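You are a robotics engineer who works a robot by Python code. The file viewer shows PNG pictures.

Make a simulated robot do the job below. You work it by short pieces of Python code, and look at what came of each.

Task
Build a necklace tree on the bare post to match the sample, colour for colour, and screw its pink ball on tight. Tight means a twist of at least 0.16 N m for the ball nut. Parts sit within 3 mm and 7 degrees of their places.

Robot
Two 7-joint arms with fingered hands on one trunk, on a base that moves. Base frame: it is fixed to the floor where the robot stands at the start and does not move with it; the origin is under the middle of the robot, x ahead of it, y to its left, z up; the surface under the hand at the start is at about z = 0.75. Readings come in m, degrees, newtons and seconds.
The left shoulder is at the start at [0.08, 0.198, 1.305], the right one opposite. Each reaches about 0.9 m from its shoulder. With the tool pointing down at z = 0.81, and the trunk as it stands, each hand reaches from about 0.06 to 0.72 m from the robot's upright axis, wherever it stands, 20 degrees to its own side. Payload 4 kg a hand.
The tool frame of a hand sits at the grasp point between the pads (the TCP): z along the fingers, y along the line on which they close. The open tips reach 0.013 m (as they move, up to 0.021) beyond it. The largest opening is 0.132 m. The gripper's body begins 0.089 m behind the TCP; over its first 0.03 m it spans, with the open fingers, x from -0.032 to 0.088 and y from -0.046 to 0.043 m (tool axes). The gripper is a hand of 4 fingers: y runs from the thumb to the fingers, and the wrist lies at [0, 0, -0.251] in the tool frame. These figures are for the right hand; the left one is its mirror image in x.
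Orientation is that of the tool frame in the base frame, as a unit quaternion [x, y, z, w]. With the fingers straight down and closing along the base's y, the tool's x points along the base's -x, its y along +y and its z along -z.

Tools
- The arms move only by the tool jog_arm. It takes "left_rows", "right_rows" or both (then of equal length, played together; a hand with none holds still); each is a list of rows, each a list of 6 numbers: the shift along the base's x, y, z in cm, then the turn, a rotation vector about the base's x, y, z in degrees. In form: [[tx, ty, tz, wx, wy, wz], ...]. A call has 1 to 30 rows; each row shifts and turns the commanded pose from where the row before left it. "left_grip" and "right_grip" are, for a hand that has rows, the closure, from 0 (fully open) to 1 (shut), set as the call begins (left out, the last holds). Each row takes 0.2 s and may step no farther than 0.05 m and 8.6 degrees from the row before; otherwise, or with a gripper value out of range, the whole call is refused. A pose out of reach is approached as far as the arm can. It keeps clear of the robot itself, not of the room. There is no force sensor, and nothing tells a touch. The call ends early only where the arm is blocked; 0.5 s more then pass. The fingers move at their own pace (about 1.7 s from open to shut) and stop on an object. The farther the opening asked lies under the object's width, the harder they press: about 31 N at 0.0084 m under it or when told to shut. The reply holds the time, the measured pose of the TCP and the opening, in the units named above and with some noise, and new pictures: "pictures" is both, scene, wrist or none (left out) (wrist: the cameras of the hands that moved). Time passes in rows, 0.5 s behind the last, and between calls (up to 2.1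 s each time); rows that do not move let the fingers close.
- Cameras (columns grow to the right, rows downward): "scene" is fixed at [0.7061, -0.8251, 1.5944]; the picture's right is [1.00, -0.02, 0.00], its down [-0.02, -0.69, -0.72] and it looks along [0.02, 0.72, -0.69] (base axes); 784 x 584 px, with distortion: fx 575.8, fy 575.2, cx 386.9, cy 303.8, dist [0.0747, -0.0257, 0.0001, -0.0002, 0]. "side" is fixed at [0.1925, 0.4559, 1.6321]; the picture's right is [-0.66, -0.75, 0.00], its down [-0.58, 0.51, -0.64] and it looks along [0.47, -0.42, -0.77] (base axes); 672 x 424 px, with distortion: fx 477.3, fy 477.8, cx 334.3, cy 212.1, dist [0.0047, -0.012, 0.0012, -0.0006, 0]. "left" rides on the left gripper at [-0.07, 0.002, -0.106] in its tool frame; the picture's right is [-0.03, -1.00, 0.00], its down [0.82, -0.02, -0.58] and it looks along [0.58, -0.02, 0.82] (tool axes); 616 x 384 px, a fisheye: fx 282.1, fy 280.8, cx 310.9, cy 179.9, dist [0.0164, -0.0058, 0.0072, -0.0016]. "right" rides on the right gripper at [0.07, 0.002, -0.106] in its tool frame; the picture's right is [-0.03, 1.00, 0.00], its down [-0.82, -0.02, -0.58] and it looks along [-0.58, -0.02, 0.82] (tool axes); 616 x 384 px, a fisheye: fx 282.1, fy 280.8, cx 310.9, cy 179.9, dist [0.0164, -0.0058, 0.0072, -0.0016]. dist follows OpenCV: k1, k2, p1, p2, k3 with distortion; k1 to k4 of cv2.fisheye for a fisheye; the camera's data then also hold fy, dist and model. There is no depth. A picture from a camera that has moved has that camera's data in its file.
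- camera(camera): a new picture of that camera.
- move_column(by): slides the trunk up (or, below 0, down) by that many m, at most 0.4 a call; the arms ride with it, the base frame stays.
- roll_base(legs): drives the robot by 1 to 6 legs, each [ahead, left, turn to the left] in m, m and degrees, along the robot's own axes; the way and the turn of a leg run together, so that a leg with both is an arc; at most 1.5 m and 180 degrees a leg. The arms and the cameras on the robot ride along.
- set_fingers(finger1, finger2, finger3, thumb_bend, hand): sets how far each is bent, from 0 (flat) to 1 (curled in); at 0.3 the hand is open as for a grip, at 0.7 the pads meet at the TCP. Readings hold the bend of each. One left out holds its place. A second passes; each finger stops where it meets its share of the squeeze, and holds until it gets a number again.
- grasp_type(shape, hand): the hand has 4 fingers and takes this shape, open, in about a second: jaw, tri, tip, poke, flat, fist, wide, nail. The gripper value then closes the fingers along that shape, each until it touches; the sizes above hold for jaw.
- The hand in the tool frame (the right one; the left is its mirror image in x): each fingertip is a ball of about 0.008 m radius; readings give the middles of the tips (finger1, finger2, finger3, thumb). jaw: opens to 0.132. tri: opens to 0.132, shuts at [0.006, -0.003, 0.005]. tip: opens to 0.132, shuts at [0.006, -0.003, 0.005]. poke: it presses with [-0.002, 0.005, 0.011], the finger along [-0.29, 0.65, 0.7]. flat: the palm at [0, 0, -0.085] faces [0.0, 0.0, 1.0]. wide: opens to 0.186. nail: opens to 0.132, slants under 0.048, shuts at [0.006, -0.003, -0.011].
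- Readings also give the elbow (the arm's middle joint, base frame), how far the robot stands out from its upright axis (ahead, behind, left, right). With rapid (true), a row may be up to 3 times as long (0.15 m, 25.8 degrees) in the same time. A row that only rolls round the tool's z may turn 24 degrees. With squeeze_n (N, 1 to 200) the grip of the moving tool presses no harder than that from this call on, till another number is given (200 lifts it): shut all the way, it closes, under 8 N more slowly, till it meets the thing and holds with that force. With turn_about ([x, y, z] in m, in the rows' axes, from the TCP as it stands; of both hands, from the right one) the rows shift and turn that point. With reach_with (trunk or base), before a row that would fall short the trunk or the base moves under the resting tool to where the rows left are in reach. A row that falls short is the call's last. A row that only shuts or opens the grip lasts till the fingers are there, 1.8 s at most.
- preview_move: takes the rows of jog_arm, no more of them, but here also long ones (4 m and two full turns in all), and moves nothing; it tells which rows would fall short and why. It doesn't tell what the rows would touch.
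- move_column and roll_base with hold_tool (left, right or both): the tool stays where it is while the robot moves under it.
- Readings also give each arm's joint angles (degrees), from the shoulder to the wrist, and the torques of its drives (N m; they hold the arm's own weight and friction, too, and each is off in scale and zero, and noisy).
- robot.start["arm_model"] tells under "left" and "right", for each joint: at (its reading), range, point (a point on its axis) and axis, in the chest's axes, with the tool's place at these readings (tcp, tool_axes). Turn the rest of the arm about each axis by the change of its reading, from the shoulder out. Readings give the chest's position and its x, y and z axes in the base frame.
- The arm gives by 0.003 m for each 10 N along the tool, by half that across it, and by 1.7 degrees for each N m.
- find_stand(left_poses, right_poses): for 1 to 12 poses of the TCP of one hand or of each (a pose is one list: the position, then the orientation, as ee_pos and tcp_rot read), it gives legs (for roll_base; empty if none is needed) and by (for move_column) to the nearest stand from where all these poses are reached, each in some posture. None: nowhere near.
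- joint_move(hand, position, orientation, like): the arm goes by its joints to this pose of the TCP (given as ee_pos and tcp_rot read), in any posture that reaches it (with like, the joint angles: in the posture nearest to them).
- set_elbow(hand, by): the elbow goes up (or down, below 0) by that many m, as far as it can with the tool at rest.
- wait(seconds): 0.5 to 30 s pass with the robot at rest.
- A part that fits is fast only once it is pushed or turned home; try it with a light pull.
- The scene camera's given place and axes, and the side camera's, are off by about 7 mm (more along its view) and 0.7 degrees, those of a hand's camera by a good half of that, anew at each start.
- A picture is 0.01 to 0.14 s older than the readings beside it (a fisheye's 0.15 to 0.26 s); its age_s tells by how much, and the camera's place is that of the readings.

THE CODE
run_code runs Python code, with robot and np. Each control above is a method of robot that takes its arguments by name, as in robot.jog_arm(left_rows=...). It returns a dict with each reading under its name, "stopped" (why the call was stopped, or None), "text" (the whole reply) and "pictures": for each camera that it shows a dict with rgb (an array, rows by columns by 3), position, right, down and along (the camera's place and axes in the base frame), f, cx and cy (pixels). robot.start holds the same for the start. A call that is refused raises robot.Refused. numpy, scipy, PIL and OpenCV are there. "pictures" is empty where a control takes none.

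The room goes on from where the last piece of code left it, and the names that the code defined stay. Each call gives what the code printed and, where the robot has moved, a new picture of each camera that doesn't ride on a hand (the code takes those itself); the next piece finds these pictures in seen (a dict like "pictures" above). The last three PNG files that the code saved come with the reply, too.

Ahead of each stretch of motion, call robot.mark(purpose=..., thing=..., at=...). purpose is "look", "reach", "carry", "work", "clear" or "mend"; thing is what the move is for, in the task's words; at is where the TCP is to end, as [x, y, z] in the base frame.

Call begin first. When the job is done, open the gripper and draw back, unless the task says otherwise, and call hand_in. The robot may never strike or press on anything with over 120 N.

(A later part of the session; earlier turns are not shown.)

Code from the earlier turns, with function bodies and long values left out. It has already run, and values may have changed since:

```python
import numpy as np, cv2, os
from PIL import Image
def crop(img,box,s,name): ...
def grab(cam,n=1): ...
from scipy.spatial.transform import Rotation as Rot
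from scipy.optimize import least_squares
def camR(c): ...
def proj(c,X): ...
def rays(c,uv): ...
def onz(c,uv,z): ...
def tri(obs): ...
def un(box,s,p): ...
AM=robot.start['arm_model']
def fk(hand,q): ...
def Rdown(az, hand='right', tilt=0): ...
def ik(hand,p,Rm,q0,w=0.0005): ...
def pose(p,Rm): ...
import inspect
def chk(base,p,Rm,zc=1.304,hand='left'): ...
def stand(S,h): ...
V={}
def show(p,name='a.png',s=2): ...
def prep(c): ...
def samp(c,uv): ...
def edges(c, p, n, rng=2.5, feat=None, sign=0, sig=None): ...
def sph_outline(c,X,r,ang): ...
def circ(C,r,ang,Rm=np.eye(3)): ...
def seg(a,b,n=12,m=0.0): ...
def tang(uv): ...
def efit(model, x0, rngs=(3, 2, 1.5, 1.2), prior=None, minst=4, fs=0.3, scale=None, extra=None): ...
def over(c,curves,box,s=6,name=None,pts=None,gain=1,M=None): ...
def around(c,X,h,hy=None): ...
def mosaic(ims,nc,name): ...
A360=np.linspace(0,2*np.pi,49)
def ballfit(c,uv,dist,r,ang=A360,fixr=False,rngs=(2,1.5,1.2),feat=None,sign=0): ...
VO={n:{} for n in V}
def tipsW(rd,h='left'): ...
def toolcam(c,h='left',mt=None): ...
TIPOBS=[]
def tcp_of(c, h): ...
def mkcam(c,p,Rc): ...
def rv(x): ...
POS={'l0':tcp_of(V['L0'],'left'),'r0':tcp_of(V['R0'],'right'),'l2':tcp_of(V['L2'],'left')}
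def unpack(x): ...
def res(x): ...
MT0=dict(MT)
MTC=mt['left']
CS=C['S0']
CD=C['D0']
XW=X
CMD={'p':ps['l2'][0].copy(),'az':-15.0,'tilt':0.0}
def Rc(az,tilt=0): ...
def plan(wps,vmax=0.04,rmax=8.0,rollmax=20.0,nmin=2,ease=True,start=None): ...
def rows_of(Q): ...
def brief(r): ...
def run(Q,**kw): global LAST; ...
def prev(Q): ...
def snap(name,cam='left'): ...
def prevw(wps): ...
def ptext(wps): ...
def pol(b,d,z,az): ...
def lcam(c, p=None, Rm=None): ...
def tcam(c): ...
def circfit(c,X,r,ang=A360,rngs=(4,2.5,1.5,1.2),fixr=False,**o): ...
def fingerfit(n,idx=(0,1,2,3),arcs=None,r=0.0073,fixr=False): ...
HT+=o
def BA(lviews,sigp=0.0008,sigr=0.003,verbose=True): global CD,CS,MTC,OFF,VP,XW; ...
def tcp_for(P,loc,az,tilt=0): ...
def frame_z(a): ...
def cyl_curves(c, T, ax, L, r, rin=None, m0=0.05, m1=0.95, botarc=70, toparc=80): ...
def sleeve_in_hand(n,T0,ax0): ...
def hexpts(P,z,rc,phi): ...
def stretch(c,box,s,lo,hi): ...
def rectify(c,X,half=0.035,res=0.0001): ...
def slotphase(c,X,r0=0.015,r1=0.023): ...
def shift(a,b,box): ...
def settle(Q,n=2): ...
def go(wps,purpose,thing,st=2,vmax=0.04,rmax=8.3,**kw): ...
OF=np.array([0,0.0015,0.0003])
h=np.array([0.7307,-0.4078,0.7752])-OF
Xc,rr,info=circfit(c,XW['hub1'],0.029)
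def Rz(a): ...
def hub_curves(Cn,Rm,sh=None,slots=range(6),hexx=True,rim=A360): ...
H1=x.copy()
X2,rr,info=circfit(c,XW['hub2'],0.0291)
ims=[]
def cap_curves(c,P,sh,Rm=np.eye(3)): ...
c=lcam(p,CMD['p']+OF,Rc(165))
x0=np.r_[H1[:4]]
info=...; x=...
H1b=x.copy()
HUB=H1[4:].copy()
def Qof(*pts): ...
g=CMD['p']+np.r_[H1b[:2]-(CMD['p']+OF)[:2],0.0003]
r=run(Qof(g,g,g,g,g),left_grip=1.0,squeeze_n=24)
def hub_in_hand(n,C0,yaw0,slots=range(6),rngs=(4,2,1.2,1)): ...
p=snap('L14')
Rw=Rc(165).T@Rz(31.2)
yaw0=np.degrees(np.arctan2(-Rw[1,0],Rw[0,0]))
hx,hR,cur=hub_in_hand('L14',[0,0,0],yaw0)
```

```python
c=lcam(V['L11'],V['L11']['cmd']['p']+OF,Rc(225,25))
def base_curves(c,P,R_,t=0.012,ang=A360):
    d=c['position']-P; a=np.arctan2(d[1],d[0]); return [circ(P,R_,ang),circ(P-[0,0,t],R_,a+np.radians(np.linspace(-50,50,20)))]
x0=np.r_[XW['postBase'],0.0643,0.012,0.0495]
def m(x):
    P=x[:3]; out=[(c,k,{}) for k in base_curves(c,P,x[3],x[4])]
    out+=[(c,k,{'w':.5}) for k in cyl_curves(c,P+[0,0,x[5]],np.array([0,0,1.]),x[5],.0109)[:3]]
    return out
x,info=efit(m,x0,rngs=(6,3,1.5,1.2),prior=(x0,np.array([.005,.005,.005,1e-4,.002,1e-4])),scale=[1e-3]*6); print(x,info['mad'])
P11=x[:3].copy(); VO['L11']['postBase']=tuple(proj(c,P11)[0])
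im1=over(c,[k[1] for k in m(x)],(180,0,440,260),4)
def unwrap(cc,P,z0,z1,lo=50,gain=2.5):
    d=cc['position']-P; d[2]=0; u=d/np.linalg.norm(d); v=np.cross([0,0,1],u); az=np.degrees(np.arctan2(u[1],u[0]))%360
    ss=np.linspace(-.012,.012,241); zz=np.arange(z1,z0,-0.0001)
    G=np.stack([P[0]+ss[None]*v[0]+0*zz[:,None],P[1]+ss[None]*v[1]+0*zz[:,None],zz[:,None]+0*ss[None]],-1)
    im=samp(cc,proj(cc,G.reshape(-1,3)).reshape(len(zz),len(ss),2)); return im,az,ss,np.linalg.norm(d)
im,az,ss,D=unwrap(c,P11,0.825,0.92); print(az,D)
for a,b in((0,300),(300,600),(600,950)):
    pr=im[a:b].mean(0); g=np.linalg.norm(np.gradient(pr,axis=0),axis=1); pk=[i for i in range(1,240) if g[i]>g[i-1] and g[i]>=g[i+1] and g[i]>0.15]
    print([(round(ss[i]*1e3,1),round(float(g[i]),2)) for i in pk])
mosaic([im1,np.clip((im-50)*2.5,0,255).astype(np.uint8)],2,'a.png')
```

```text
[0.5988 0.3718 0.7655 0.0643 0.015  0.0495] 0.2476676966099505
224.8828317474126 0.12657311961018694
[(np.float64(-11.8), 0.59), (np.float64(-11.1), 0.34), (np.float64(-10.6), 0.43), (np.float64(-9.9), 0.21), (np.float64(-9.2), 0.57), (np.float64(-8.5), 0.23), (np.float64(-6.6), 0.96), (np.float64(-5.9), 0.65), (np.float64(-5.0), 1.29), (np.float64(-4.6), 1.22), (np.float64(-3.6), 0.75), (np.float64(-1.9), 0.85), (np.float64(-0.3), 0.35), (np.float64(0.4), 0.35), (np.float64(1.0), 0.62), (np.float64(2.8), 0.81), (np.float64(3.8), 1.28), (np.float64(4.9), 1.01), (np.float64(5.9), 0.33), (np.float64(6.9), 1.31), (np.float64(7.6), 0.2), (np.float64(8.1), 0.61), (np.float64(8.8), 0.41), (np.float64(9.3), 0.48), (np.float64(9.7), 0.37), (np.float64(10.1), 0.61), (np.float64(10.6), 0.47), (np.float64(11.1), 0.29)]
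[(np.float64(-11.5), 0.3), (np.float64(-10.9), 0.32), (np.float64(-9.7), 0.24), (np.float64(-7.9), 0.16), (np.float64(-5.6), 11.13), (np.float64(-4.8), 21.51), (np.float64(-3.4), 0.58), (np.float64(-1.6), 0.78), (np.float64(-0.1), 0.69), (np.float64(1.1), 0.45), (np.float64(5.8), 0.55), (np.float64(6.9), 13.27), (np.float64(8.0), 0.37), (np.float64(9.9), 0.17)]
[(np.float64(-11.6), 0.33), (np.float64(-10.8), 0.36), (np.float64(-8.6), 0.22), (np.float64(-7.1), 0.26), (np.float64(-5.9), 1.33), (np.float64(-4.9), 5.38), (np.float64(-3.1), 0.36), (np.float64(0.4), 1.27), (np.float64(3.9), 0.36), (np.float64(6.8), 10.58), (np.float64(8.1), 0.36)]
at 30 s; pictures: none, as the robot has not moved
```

View /workdir/runs/start0/a.png

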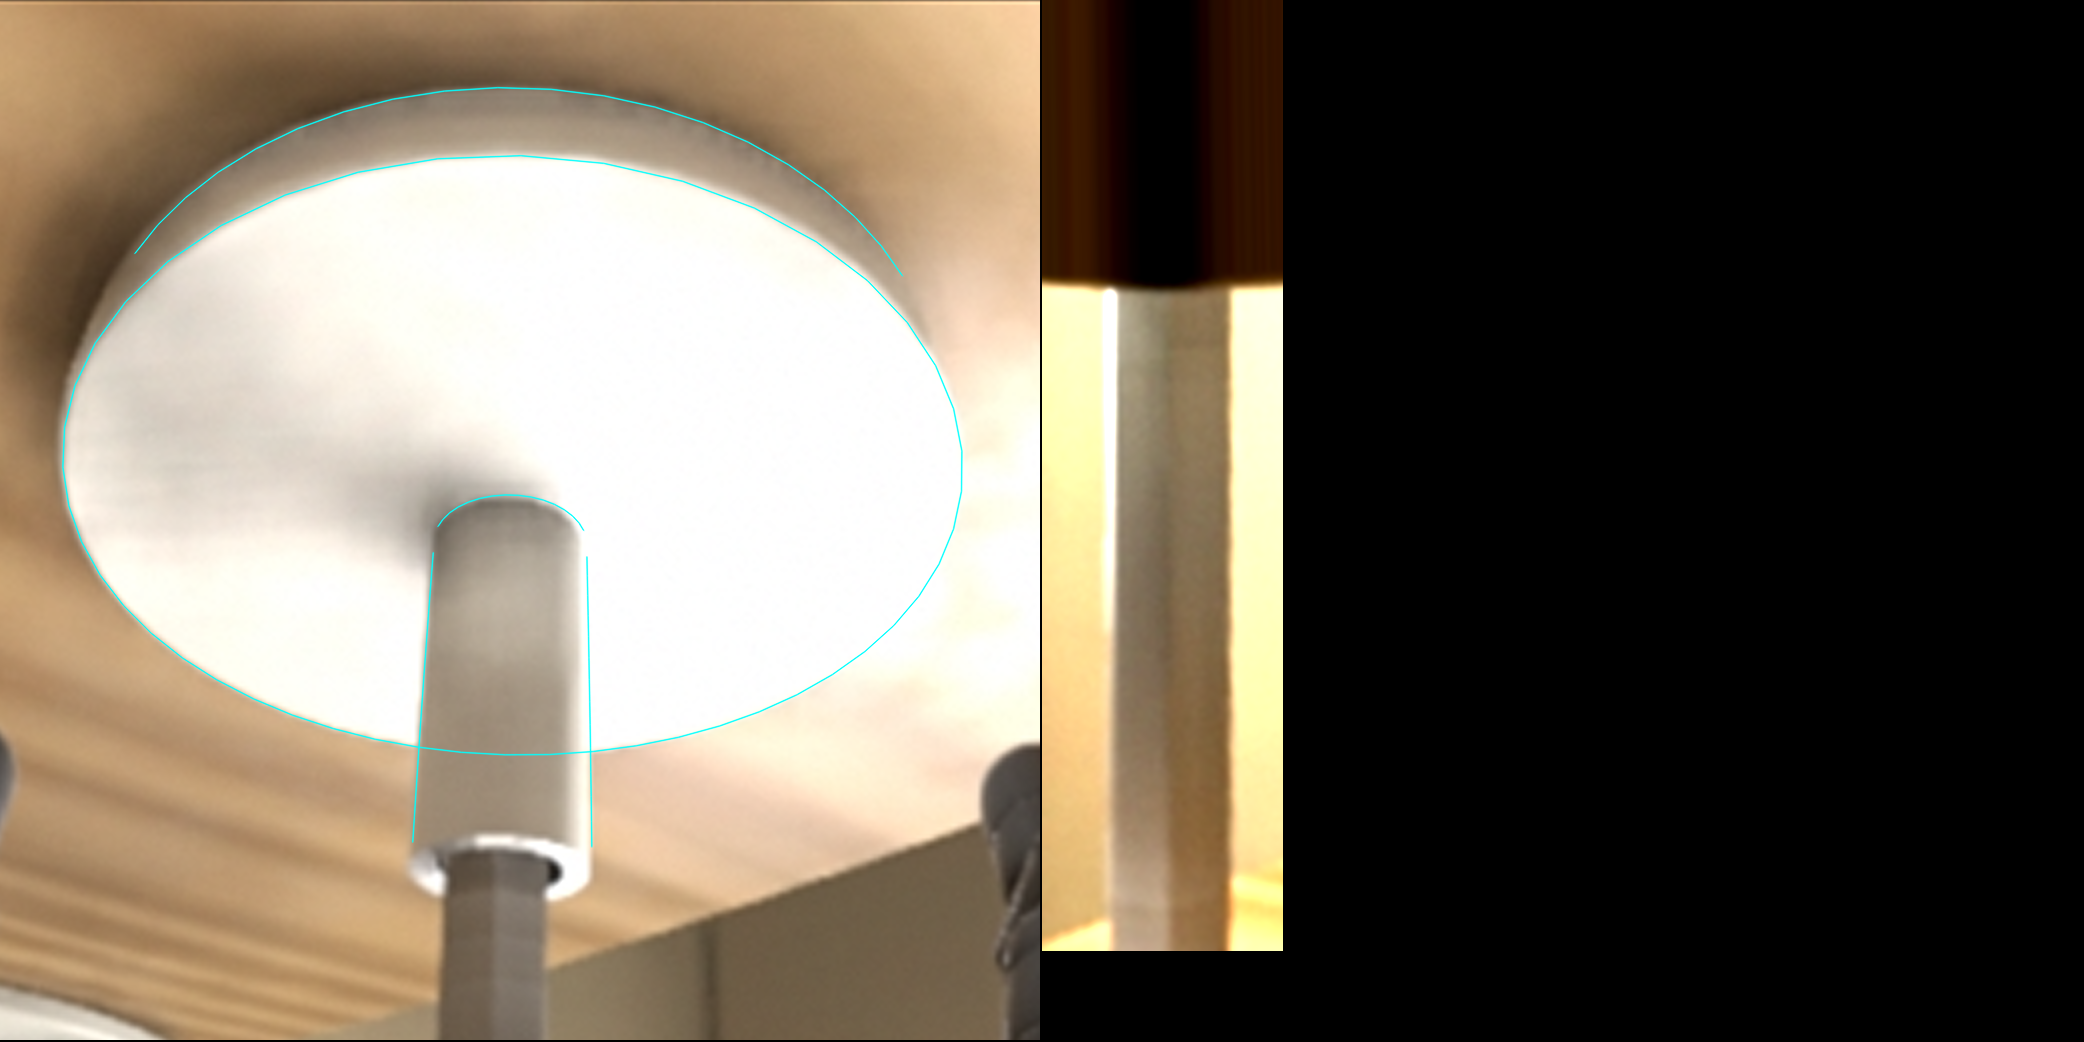

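```python
def mosaic(ims,nc,name):
    rows=[ims[i:i+nc] for i in range(0,len(ims),nc)]
    W=max(sum(i.shape[1]+2 for i in r) for r in rows); H=sum(max(i.shape[0] for i in r)+2 for r in rows); o=np.zeros((H,W,3),np.uint8); y=0
    for r in rows:
        x=0
        for i in r: o[y:y+i.shape[0],x:x+i.shape[1]]=i; x+=i.shape[1]+2
        y+=max(i.shape[0] for i in r)+2
    s=min(1,1900/max(W,H))
    Image.fromarray(o if s==1 else cv2.resize(o,None,fx=s,fy=s,interpolation=cv2.INTER_AREA)).save(name)
POST=np.array([0.5982,0.3712]); g=CMD['p'].copy()
azp=165+(15.5-31.4)+120
e=np.r_[POST+[-0.025,-0.068],0.965]-OF
r=go([(g[0],g[1],0.81,165),(0.745,-0.30,0.865,178),(0.735,0.0,0.90,220),(0.65,0.20,0.945,255),(*e,azp)],'carry','first grey hub',vmax=0.045)
p=snap('L15'); c=lcam(p,CMD['p']+OF,Rc(azp))
hx,hR,cur=hub_in_hand('L15',hx[:3],hx[3])
over(c,[seg(np.r_[POST,.956],np.r_[POST,.766]),circ(np.r_[POST,.7655],.0643,A360)],(160,30,520,340),4,'a.png')
im,az,ss,D=unwrap(c,np.r_[POST,0],0.87,0.965); print(az,D); Image.fromarray(np.clip((im-30)*1.8,0,255).astype(np.uint8)).save('b.png')
```

```text
23 rows t 34.8 stop None cmd [0.5732 0.3017 0.9647] az 269.1 err mm [-1.1  1.3  0.2] deg [-0.08  0.24  0.09] w 0.0414 q [79.2, -10.8, 81.9, 44.1, 114.3, 154.5, 49.3] tq [-1.22, 11.65, 11.75, 7.04, 0.11, 0.08, 0.06] chest z 1.3043
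hub in hand [ 1.16  0.59 -0.95] yaw 46.36 tilt [-0.14  0.12] world yaw 15.46 mad 0.13
258.88440571845905 0.138523616903184
at 35 s; pictures: scene, side, a.png, b.png
```

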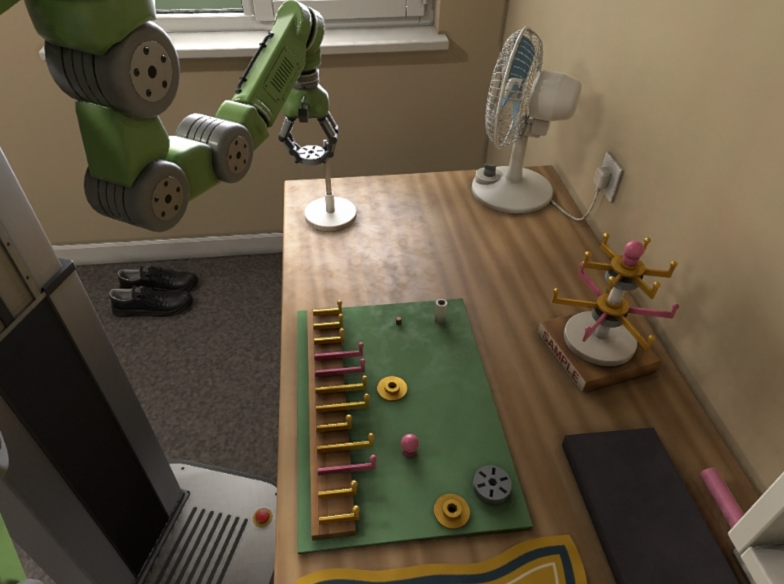

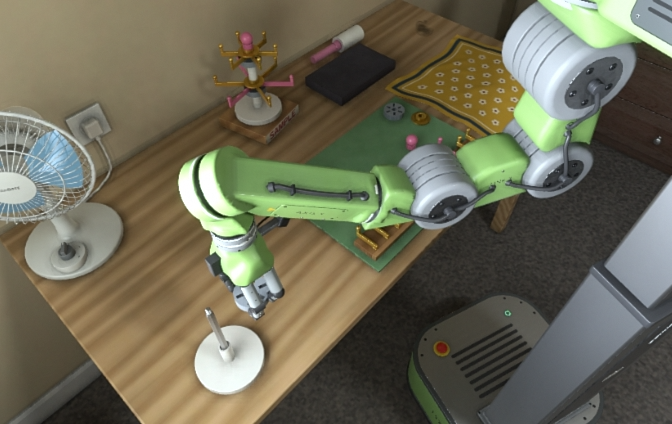

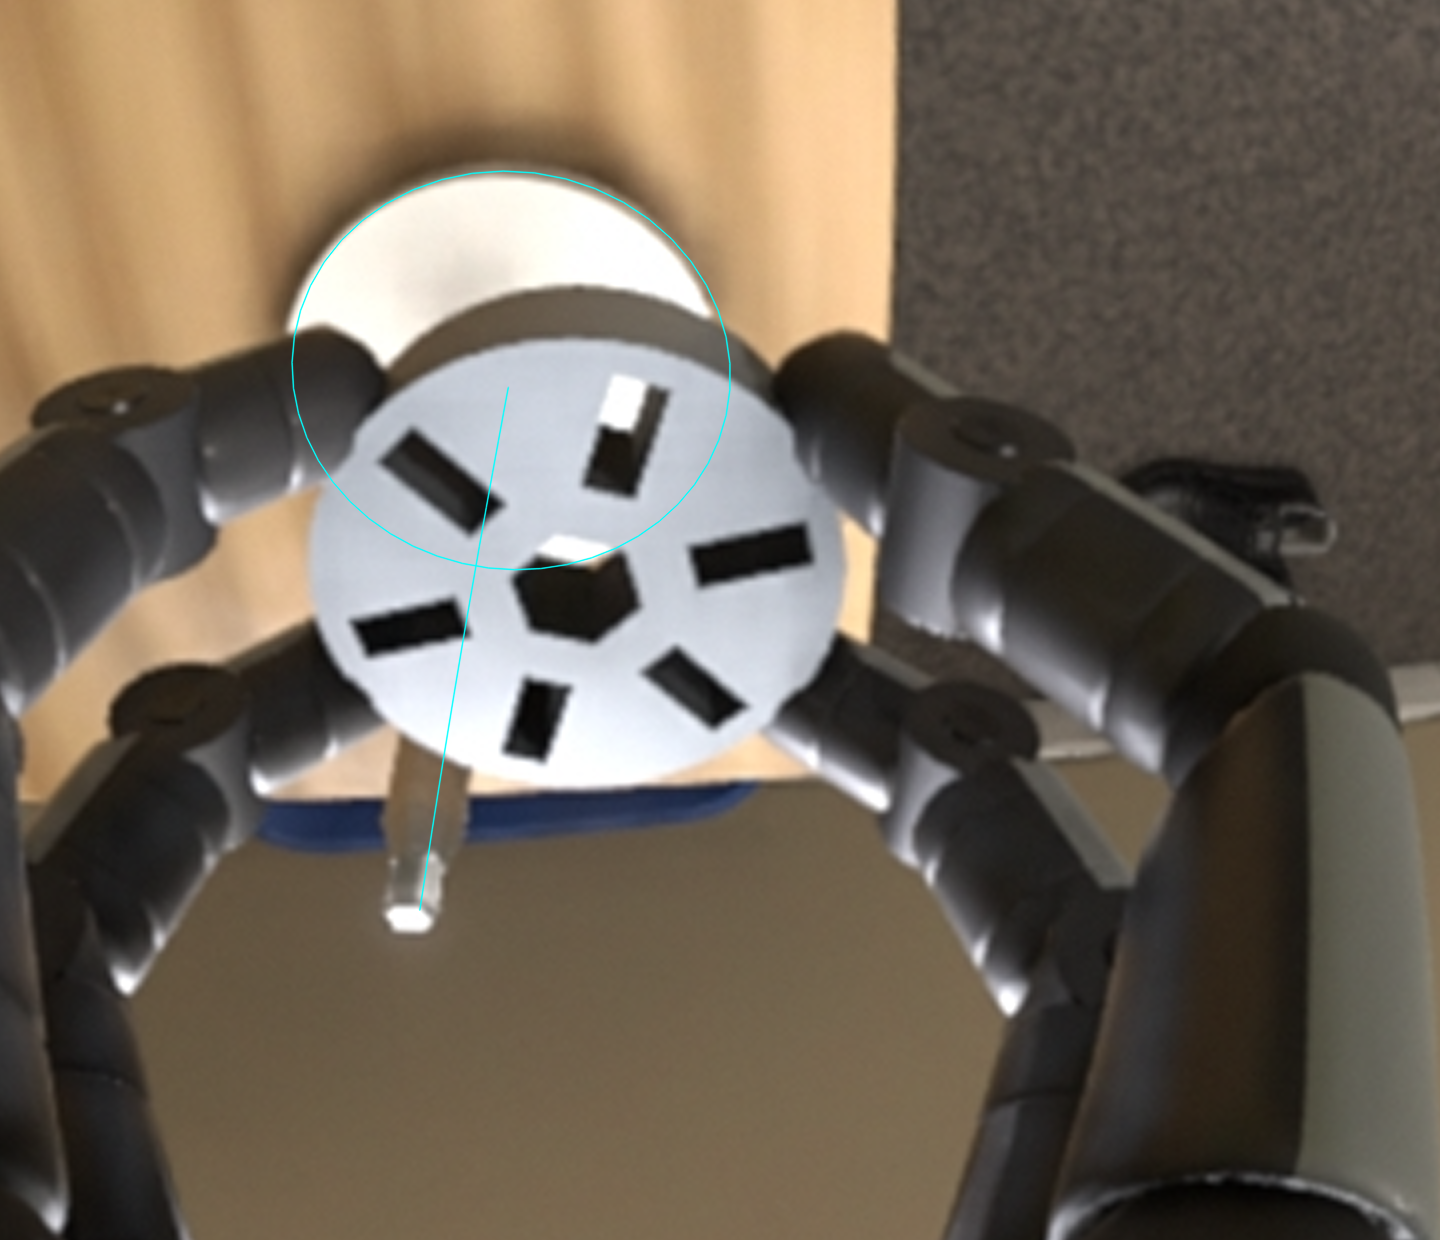

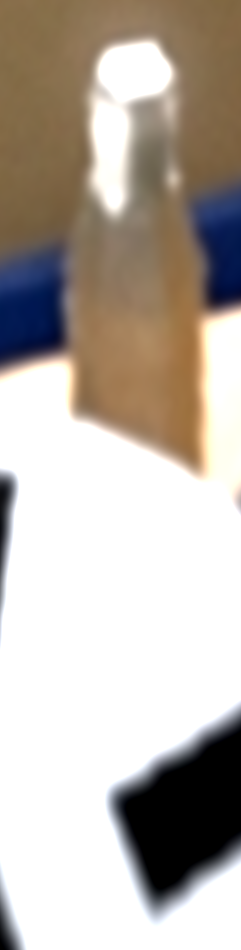

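```python
c=lcam(V['L15'],CMD['p']+OF,Rc(azp))
uvt=un((160,30),4,(409,917)); VO['L15']['postTop']=uvt
for z in(0.954,0.956,0.958): print(z,onz(c,uvt,z))
for z,R_ in((0.7655,0.0643),(0.7675,0.0638)):
    Xc,rr,info=circfit(c,np.r_[POST,z],R_,np.radians(np.linspace(190,335,40)),rngs=(3,1.5,1.2),fixr=True); print(Xc,info['mad'])
VO['L15']['postBase']=tuple(proj(c,Xc)[0])
src=inspect.getsource(BA) if False else None
LOOSE={'L2':1,'L3':1.5,'L4':1.5,'L6':3,'L7':2,'L8':3}
def BA(lviews,sigp=0.0009,sigr=0.003,verbose=True):
    global MTC,XW,CS,CD,OFF,VP
    allv=['S0','D0','R0']+lviews
    ks=sorted({k for n in allv for k in VO[n] if k in XW and sum(k in VO[m] for m in allv)>=2})
    nv=len(lviews); o=42; XW0=dict(XW)
    def unp(x):
        C={}
        for j,n in enumerate(('S0','D0')): C[n]=mkcam(V[n],V[n]['position']+x[6*j:6*j+3],camR(V[n])@rv(x[6*j+3:6*j+6]))
        mt={h:(MT0[h][0]+x[12+6*j:15+6*j],MT0[h][1]@rv(x[15+6*j:18+6*j])) for j,h in enumerate(('left','right'))}
        ps={k:(POS[k][0]+x[24+6*j:27+6*j],rv(x[27+6*j:30+6*j])@POS[k][1]) for j,k in enumerate(('l0','r0'))}
        C['R0']=mkcam(V['R0'],ps['r0'][0]+ps['r0'][1]@mt['right'][0],mt['right'][1]@ps['r0'][1].T)
        for j,n in enumerate(lviews):
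            cm=V[n]['cmd']; d=x[o+6*j:o+6*j+6]; p=cm['p']+x[36:39]+d[:3]; Rm=rv(d[3:]+x[39:42])@Rc(cm['az'],cm['tilt']); ps[n]=(p,Rm)
            C[n]=mkcam(V[n],p+Rm@mt['left'][0],mt['left'][1]@Rm.T)
        X={k:XW0[k]+x[o+6*nv+3*j:o+6*nv+3*j+3] for j,k in enumerate(ks)}
        return C,mt,ps,X
    sg=np.r_[([.007]*3+[.01]*3)*2,([.004]*3+[.006]*3)*2,([.001]*3+[.002]*3)*2,[.003]*3+[.003]*3,np.concatenate([np.array([sigp]*3+[sigr]*3)*LOOSE.get(n,1) for n in lviews])]
    RD={n:tcp_of(V[n],'left') for n in lviews}
    UV={n:([k for k in VO[n] if k in ks],np.array([VO[n][k] for k in VO[n] if k in ks])) for n in allv}
    HF=np.array([h[0] for h in HT]); HU=np.array([h[1] for h in HT])
    def res(x):
        C,mt,ps,X=unp(x); e=[x[:len(sg)]/sg]
        for n in C:
            if len(UV[n][0]): e.append(((proj(C[n],[X[k] for k in UV[n][0]])-UV[n][1])/(0.4 if n in lviews else 0.5)).ravel())
        for n,h,i,uv in TIPOBS:
            k={'S0left':'l0','D0left':'l0','D0right':'r0','S2left':'L2','D2left':'L2'}[n+h]
            e.append((proj(C[n[0]+'0'],ps[k][0]+ps[k][1]@np.array(robot.start[h+'_fingertips'][i]))[0]-uv)/0.8)
        e.append(((proj(toolcam(V['L2'],mt=mt['left']),HF)-HU)/1.0).ravel())
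        for n in lviews: l=LOOSE.get(n,1); e.append((ps[n][0]-RD[n][0])/0.001/l); e.append(Rot.from_matrix(ps[n][1]@RD[n][1].T).as_rotvec()/0.002/l)
        e.append((X['postTop']-X['postBase'])[:2]/0.0003)
        for g in(['t%d'%i for i in range(12)],['matFL','matNR','matFR','matNL'],['hub1','hub2'],['cap1','cap2']):
            z=np.array([X[k][2] for k in g]); e.append((z-z.mean())/0.0005)
        return np.concatenate(e)
    s=least_squares(res,np.zeros(len(sg)+3*len(ks)),loss='soft_l1',x_scale=0.001,max_nfev=15)
    C,mt,ps,X=unp(s.x); MTC=mt['left']; XW.update(X); CS=C['S0']; CD=C['D0']; OFF=s.x[36:42]; VP=ps
    if verbose:
        print('mount',s.x[12:18]*1e3,'off',OFF*1e3,'rms',np.sqrt(np.mean(s.fun**2)))
        for j,n in enumerate(lviews): print(n,(s.x[o+6*j:o+6*j+6]*1e3).round(2),np.abs(proj(C[n],[X[k] for k in UV[n][0]])-UV[n][1]).mean().round(2) if len(UV[n][0]) else '')
    return C
C=BA(['L2','L3','L4','L6','L7','L8','L11','L12','L13','L15'])
for k in('postTop','postBase','hub1','t0','t9','matFL','sleeveB'): print(k,XW[k])
hx,hR,cur=hub_in_hand('L15',hx[:3],hx[3])
p15,R15=VP['L15']; hw=p15+R15@hx[:3]; print(hw)
e=CMD['p']+np.r_[XW['postTop'][:2]-hw[:2],XW['postTop'][2]+0.018+0.008-hw[2]]
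r=go([(CMD['p'][0]+0.005,CMD['p'][1]+0.014,e[2]-0.003),(e[0]-0.004,e[1]-0.012,e[2]+0.003),(*e,)],'carry','first grey hub',vmax=0.02)
p=snap('L16'); c=lcam(p,CMD['p']+p15-V['L15']['cmd']['p'],R15)
over(c,[seg(XW['postTop'],XW['postBase']),circ(XW['postBase'],.0643,A360),circ(XW['postBase']+[0,0,.05],.011,A360)],(200,0,420,150),6,'a.png')
```

```text
0.954 [[0.6005 0.3757 0.954 ]]
0.956 [[0.6    0.3731 0.956 ]]
0.958 [[0.5995 0.3706 0.958 ]]
[0.6007 0.3725 0.7655] 0.1746425856273826
[0.6005 0.3715 0.7675] 0.1973493586660163
mount [ 2.0921 -3.0428  5.7157  1.3436 -0.2322  4.4904] off [-0.179   1.2405  0.249   0.5254 -0.2124  2.4447] rms 0.6846803434596607
L2 [ 0.65 -0.09 -0.17  0.83  0.17  1.86] 0.19
L3 [ 0.17 -0.01 -0.1   0.66  0.2   1.02] 0.11
L4 [-0.52 -0.   -0.21  0.29  0.19 -0.14] 0.07
L6 [ 1.14 -1.52 -0.37 -0.61 -0.73 -0.39] 0.51
L7 [ 0.17  0.52  0.15 -0.29 -0.53 -0.11] 0.13
L8 [-0.05  0.97  2.2  -0.41 -0.53 -0.07] 0.16
L11 [-0.03  0.09  0.16 -0.26 -0.5  -0.41] 0.01
L12 [-0.58  0.66 -0.61  0.44  0.36  0.34] 0.09
L13 [ 1.   -0.    0.25  0.36  0.08  0.33] 0.76
L15 [-1.66 -0.31 -0.1  -0.53  0.96  0.01] 0.25
postTop [0.5975 0.3704 0.9576]
postBase [0.5972 0.3706 0.767 ]
hub1 [ 0.7308 -0.4073  0.7762]
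t0 [0.6344 0.0013 0.8032]
t9 [ 0.6987 -0.3496  0.8034]
matFL [0.8915 0.0553 0.7576]
sleeveB [ 0.8368 -0.0085  0.8086]
hub in hand [ 1.05  0.33 -1.25] yaw 46.25 tilt [-0.15  0.04] world yaw 15.35 mad 0.13
[0.5717 0.3037 0.9661]
8 rows t 37.6 stop None cmd [0.599  0.3685 0.9822] az 269.1 err mm [ 0.3  0.7 -1.6] deg [ 0.08 -0.08  0.09] w 0.0416 q [79.9, 11.6, 69.5, 31.2, 120.9, 146.9, 55.0] tq [-1.09, 15.82, 11.77, 7.05, 0.11, 0.15, 0.05] chest z 1.305
at 38 s; pictures: scene, side, a.png
```

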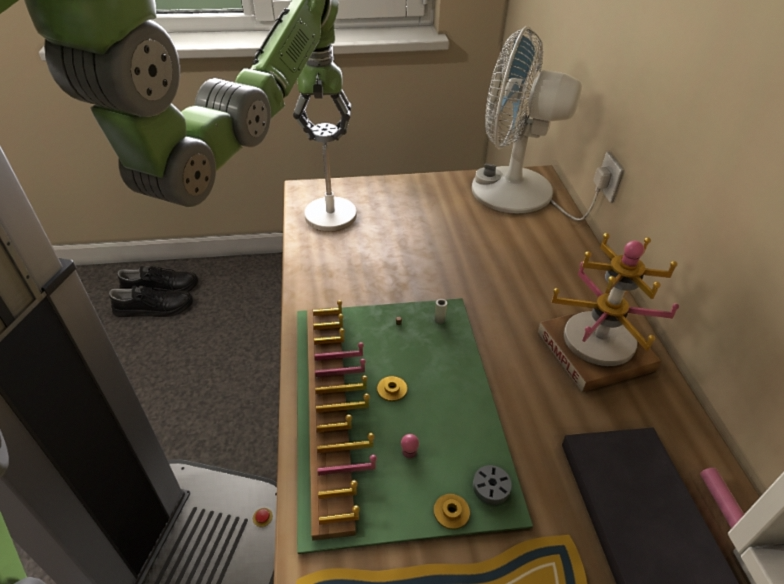

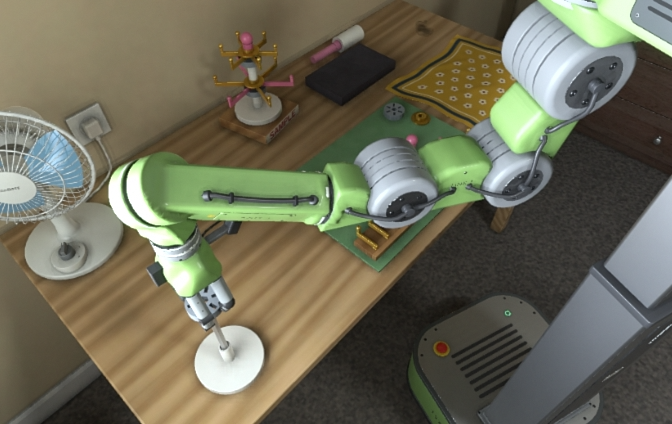

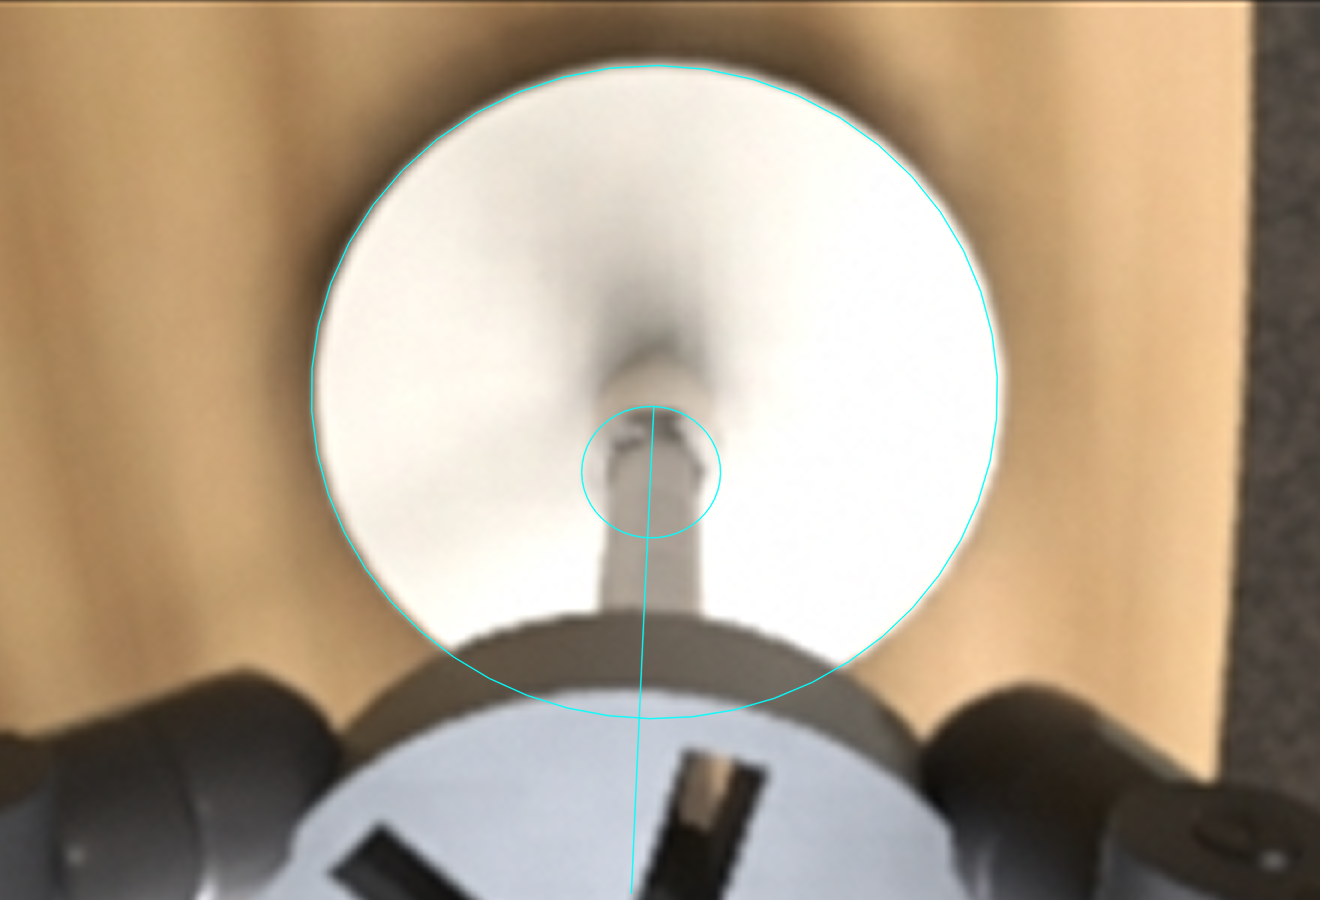

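```python
Xc,rr,info=circfit(c,XW['postBase'],0.0643,np.radians(np.linspace(150,390,50)),rngs=(3,1.5,1.2)); print(Xc-XW['postBase'],rr); VO['L16']['postBase']=tuple(proj(c,Xc)[0])
g=CMD['p'].copy(); d=(Xc-XW['postBase'])[:2]
r=go([(g[0]+d[0],g[1]+d[1],g[2]-0.005),(g[0]+d[0],g[1]+d[1],g[2]-0.026)],'carry','first grey hub',vmax=0.007)
p=snap('L17'); hx,hR,cur=hub_in_hand('L17',hx[:3],hx[3])
over(tcam(p),cur+[circ(hx[:3],.004,A360)],(230,60,390,240),7,'a.png')
```

```text
[-0.0009 -0.0003  0.    ] 0.06439125432371243
8 rows t 39.7 stop None cmd [0.598  0.3682 0.9562] az 269.1 err mm [-0.5  0.3 -0.4] deg [ 0.08 -0.08  0.09] w 0.0416 q [79.9, 10.6, 65.2, 34.9, 123.7, 143.3, 57.8] tq [-0.74, 15.32, 11.74, 7.38, 0.12, 0.12, 0.04] chest z 1.305
hub in hand [ 1.32  0.33 -1.15] yaw 45.88 tilt [-0.22  0.3 ] world yaw 14.98 mad 0.13
at 40 s; pictures: scene, side, a.png
```

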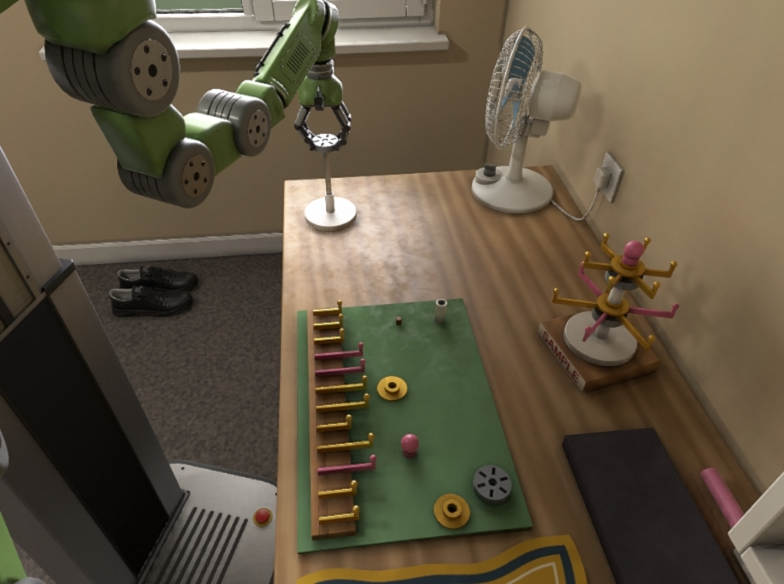

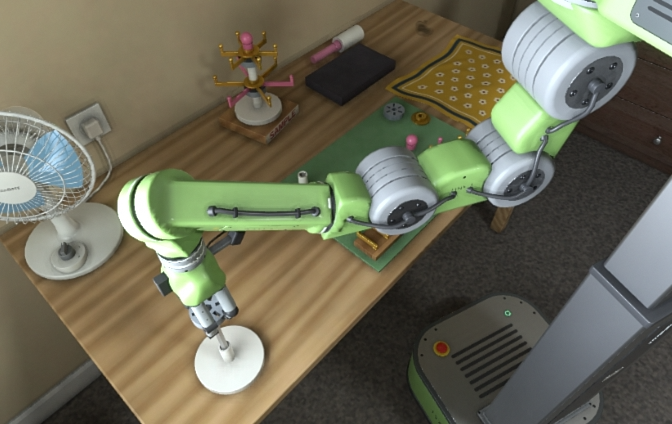

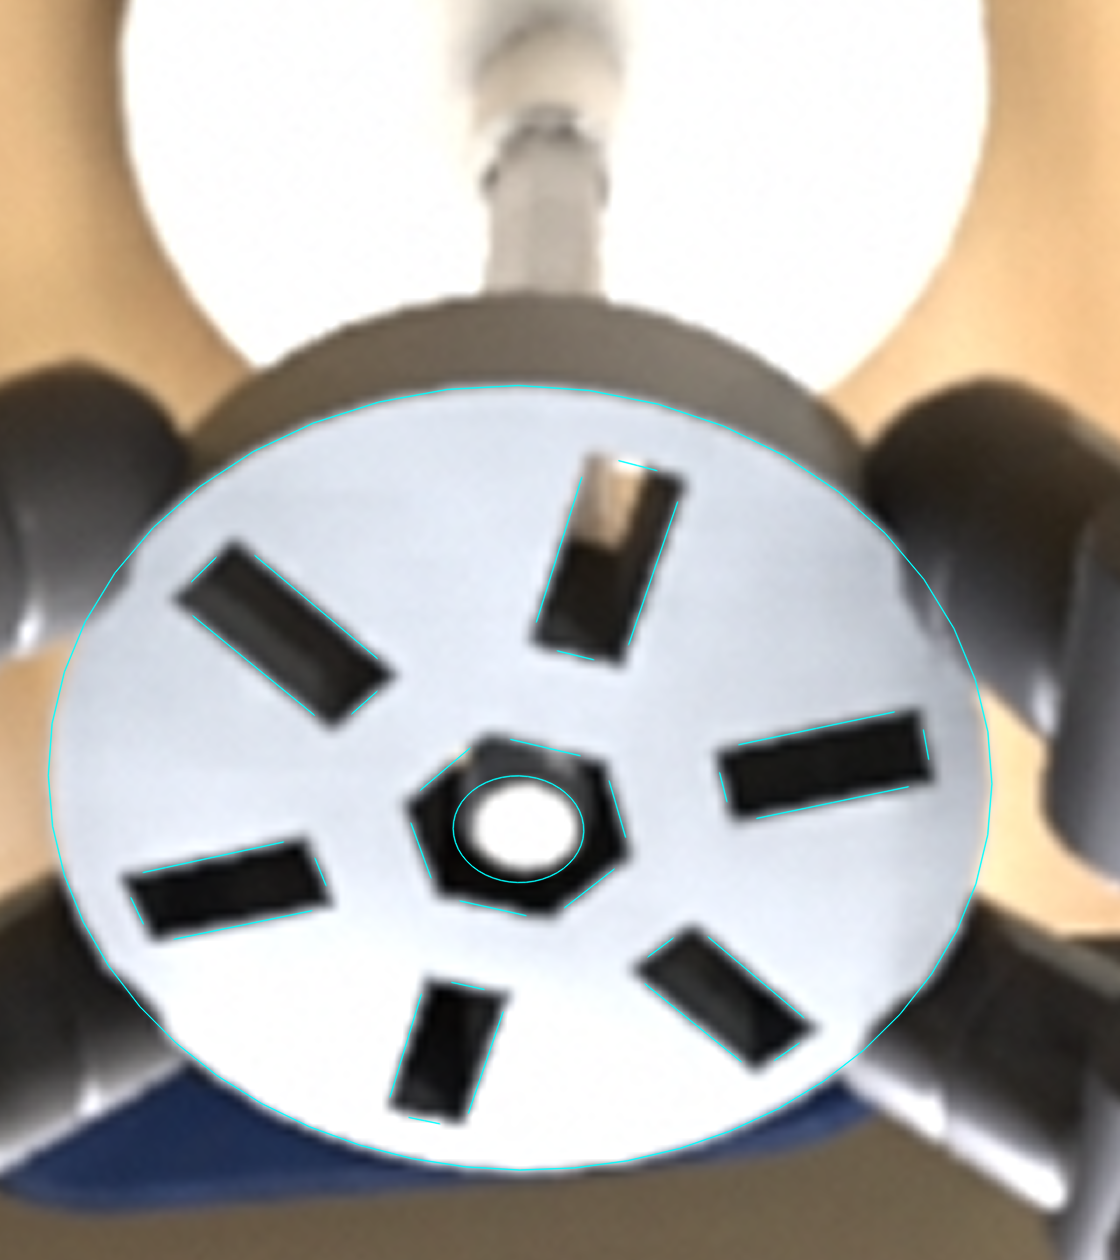

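```python
g=CMD['p'].copy()
r=go([(g[0]-0.0004,g[1],g[2]-0.003,azp-0.8),(g[0]-0.0004,g[1],g[2]-0.022,azp-1)],'carry','first grey hub',vmax=0.005)
p=snap('L18'); hx,hR,cur=hub_in_hand('L18',hx[:3],hx[3])
over(tcam(p),cur,(220,10,400,250),5,'a.png')
```

```text
9 rows t 42.0 stop None cmd [0.5976 0.3682 0.9342] az 268.1 err mm [-0.7  1.   0.4] deg [ 0.16 -0.    0.12] w 0.0416 q [79.9, 10.0, 61.7, 37.4, 126.1, 139.8, 59.4] tq [-1.17, 13.67, 10.4, 5.91, 0.24, 0.6, 0.07] chest z 1.305
hub in hand [ 1.37  0.31 -1.3 ] yaw 45.92 tilt [-0.21  0.22] world yaw 14.02 mad 0.13
at 42 s; pictures: scene, side, a.png
```

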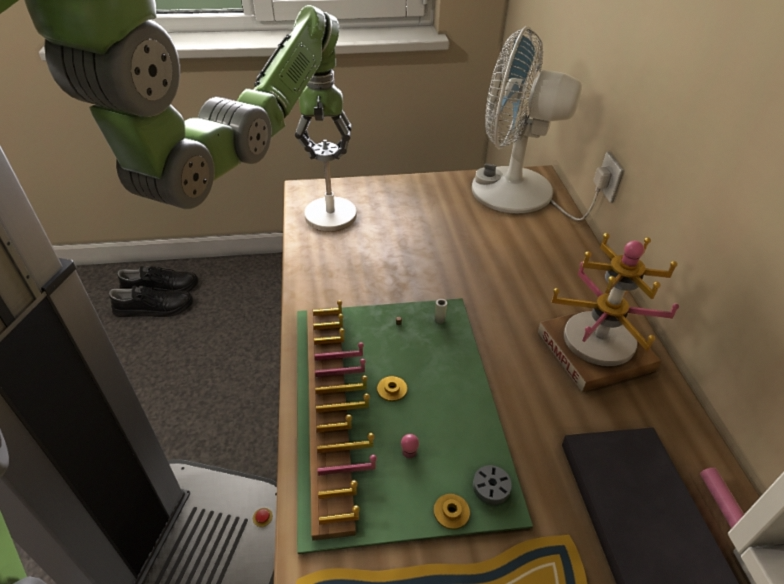

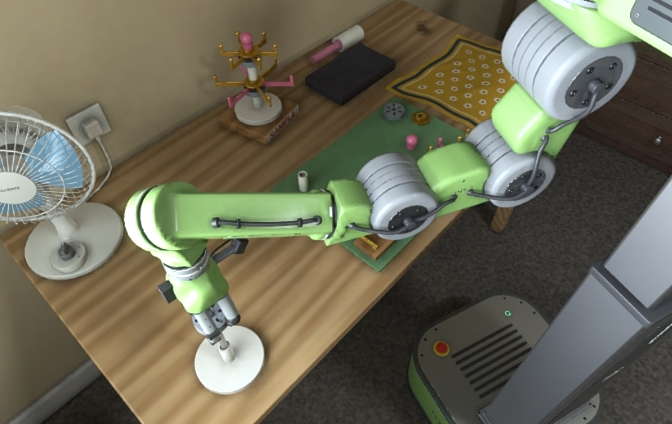

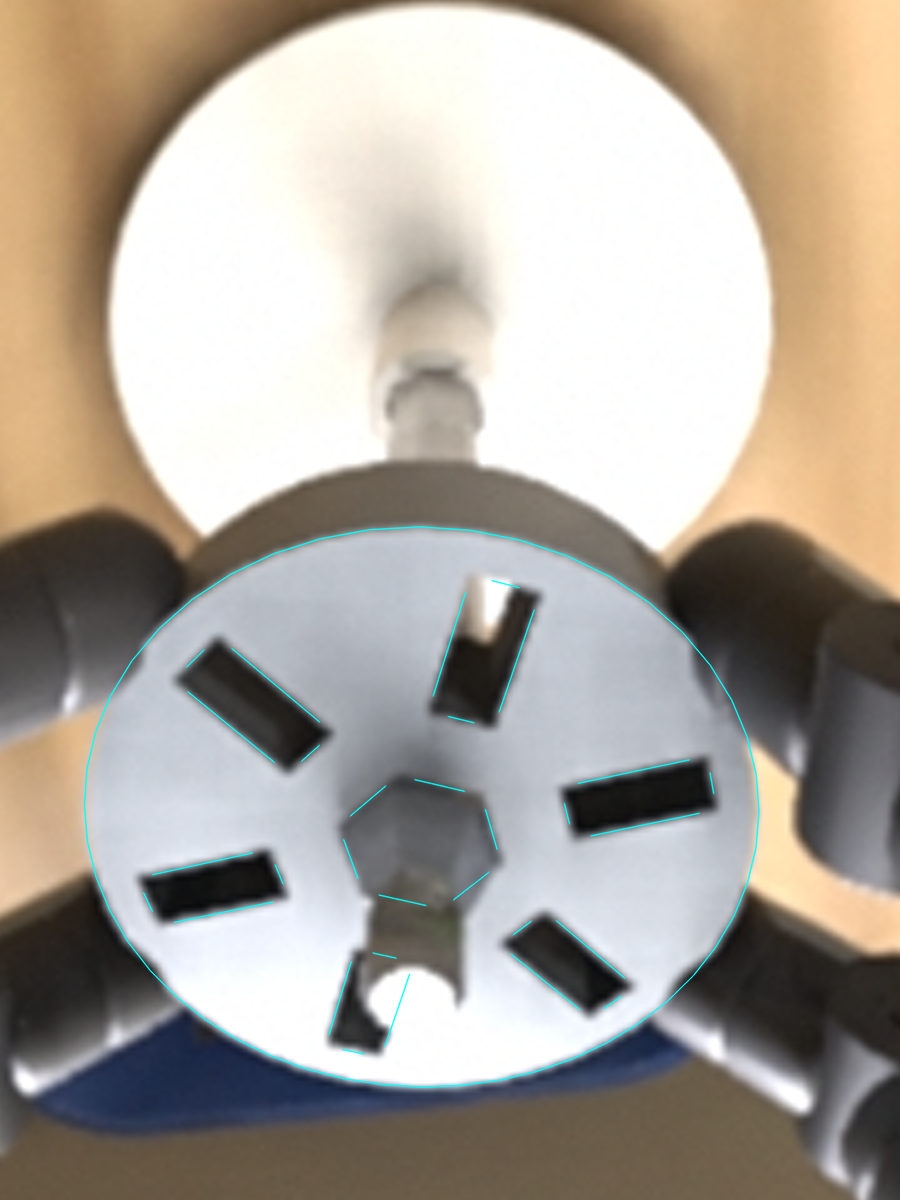

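```python
def jac(rd,pt=None):
    q=rd['left_joint angles']; m=AM['left']; T=np.eye(4); Js=[]; pts=[]; axs=[]
    for i in range(7):
        a=np.array(m['axis'][i]); a=a/np.linalg.norm(a); p=np.array(m['point'][i])
        pts.append(T[:3,:3]@p+T[:3,3]); axs.append(T[:3,:3]@a)
        Rm=rv(a*np.radians(q[i]-m['at'][i])); Ti=np.eye(4); Ti[:3,:3]=Rm; Ti[:3,3]=p-Rm@p; T=T@Ti
    tcp=T[:3,:3]@np.array(m['tcp'])+T[:3,3]; A=np.array(rd['chest axes']).T
    if pt is not None: tcp=tcp+A.T@pt
    return np.array([np.r_[A@np.cross(a,tcp-p),A@a] for a,p in zip(axs,pts)])
TS=np.array([.3,.45,.45,.4,.07,.07,.04])
def force(r0,r1,pt=None):
    J=jac(r1,pt)[:,:3]; d=np.array(r1['left_joint torques'])-np.array(r0['left_joint torques'])
    return -np.linalg.lstsq(J/TS[:,None],d/TS,rcond=None)[0]
print(force(V['L17']['read'],V['L18']['read']),force(V['L16']['read'],V['L17']['read']))
F=force(V['L17']['read'],V['L18']['read'])
g=CMD['p'].copy(); d=F[:2]/np.linalg.norm(F[:2])*0.0003
r=go([(g[0]+d[0],g[1]+d[1],g[2]-0.008),(g[0]+d[0],g[1]+d[1],0.881)],'carry','first grey hub',vmax=0.01)
print(force(V['L17']['read'],r))
p=snap('L19'); hx,hR,cur=hub_in_hand('L19',hx[:3],hx[3],slots=(0,1,2,3,4,5))
over(tcam(p),cur,(190,30,430,384),3,'a.png')
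```

```text
[0.7112 2.8894 1.6811] [ 0.0974 -0.0713  0.2506]
10 rows t 44.5 stop None cmd [0.5977 0.3685 0.881 ] az 268.1 err mm [-1.2  2.4  0. ] deg [ 0.08 -0.08  0.12] w 0.0414 q [80.0, 10.4, 52.1, 41.4, 132.6, 130.7, 65.7] tq [0.2, 14.48, 10.91, 6.69, -0.28, 0.13, 0.0] chest z 1.305
[2.3062 0.986  0.5074]
hub in hand [ 1.32  0.35 -1.2 ] yaw 45.75 tilt [-0.29  0.02] world yaw 13.85 mad 0.15
at 45 s; pictures: scene, side, a.png
```

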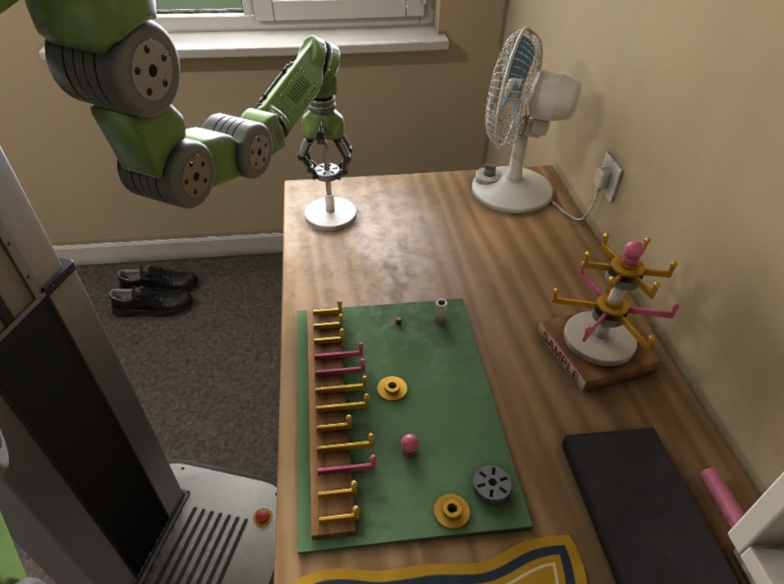

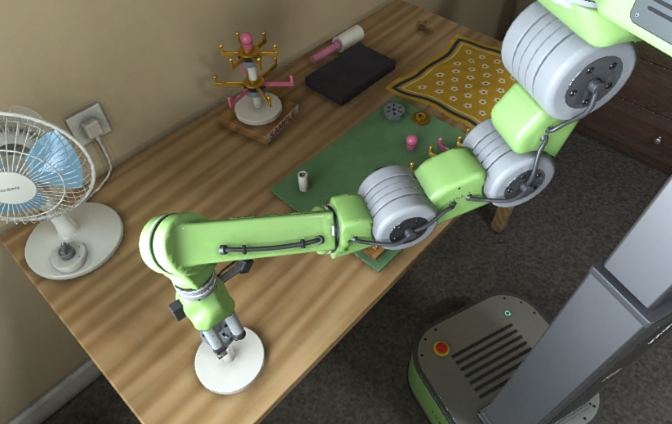

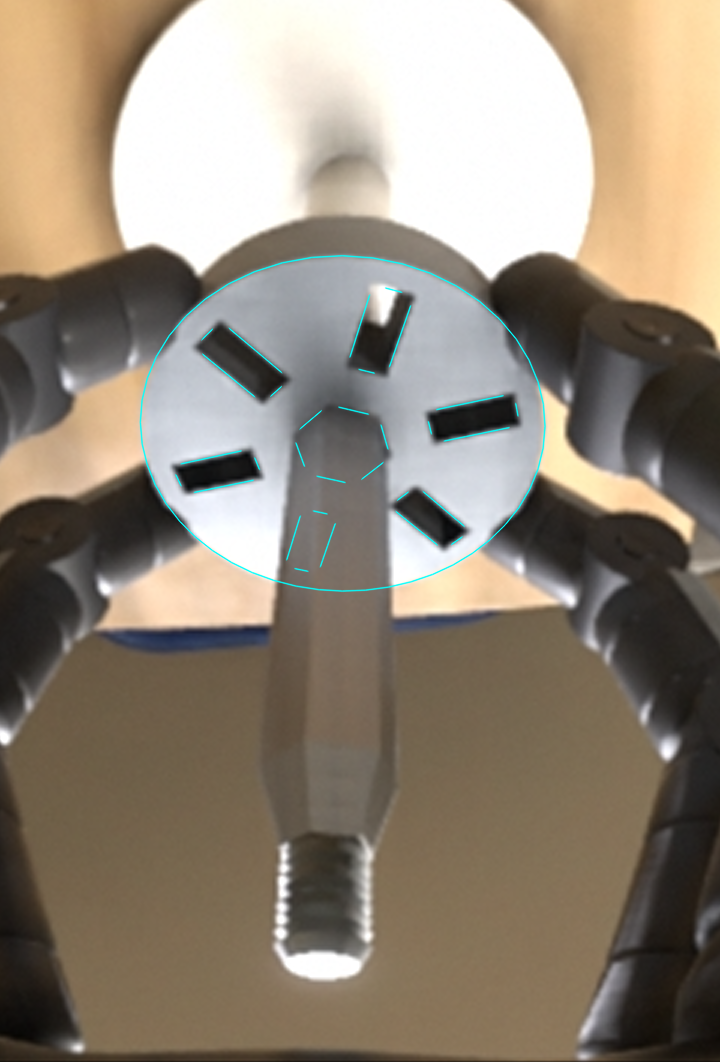

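```python
g=CMD['p'].copy()
robot.mark(purpose='clear',thing='first grey hub',at=g.tolist())
r=run(Qof(g,g,g,g),left_grip=0.55)
p=snap('L20'); c=lcam(p,CMD['p']+OFF[:3],Rc(CMD['az']))
def hub_world(c,P0,yaw0,slots=range(6),rngs=(4,2,1.2,1),sz=0.01,hexx=False,rim=A360,tilt=0.0001,mask=None):
    f=lambda x:hub_curves(x[:3],rv([x[4],x[5],0])@Rz(x[3]),slots=slots,hexx=hexx,rim=rim)
    x0=np.r_[P0,yaw0,0,0]; o={} if mask is None else {'mask':mask}
    x,info=efit(lambda x:[(c,k,o) for k in f(x)],x0,rngs=rngs,prior=(x0,np.array([.004,.004,sz,5,tilt,tilt])),scale=[1e-3]*3+[1,.02,.02])
    print('hub',x[:3],'yaw %.2f'%x[3],'tilt',np.degrees(x[4:]).round(2),'mad %.2f'%info['mad']); return x,f(x)
x,cur=hub_world(c,np.r_[XW['postTop'][:2],0.835],14,slots=(0,2,3,4,5),tilt=0.03)
over(c,cur,(220,30,400,230),5,'a.png')
```

```text
t 46.3 stop None cmd [0.5977 0.3685 0.881 ] az 268.1 err mm [-0.8  1.2 -0.2] deg [ 0.08 -0.08  0.12] w 0.0605 q [80.0, 10.3, 52.1, 41.5, 132.6, 130.6, 65.7] tq [-1.18, 15.61, 11.56, 7.34, 0.12, 0.12, 0.05] chest z 1.305
hub [0.5988 0.3715 0.8312] yaw 17.01 tilt [-0.12 -0.07] mad 0.14
at 46 s; pictures: scene, side, a.png
```

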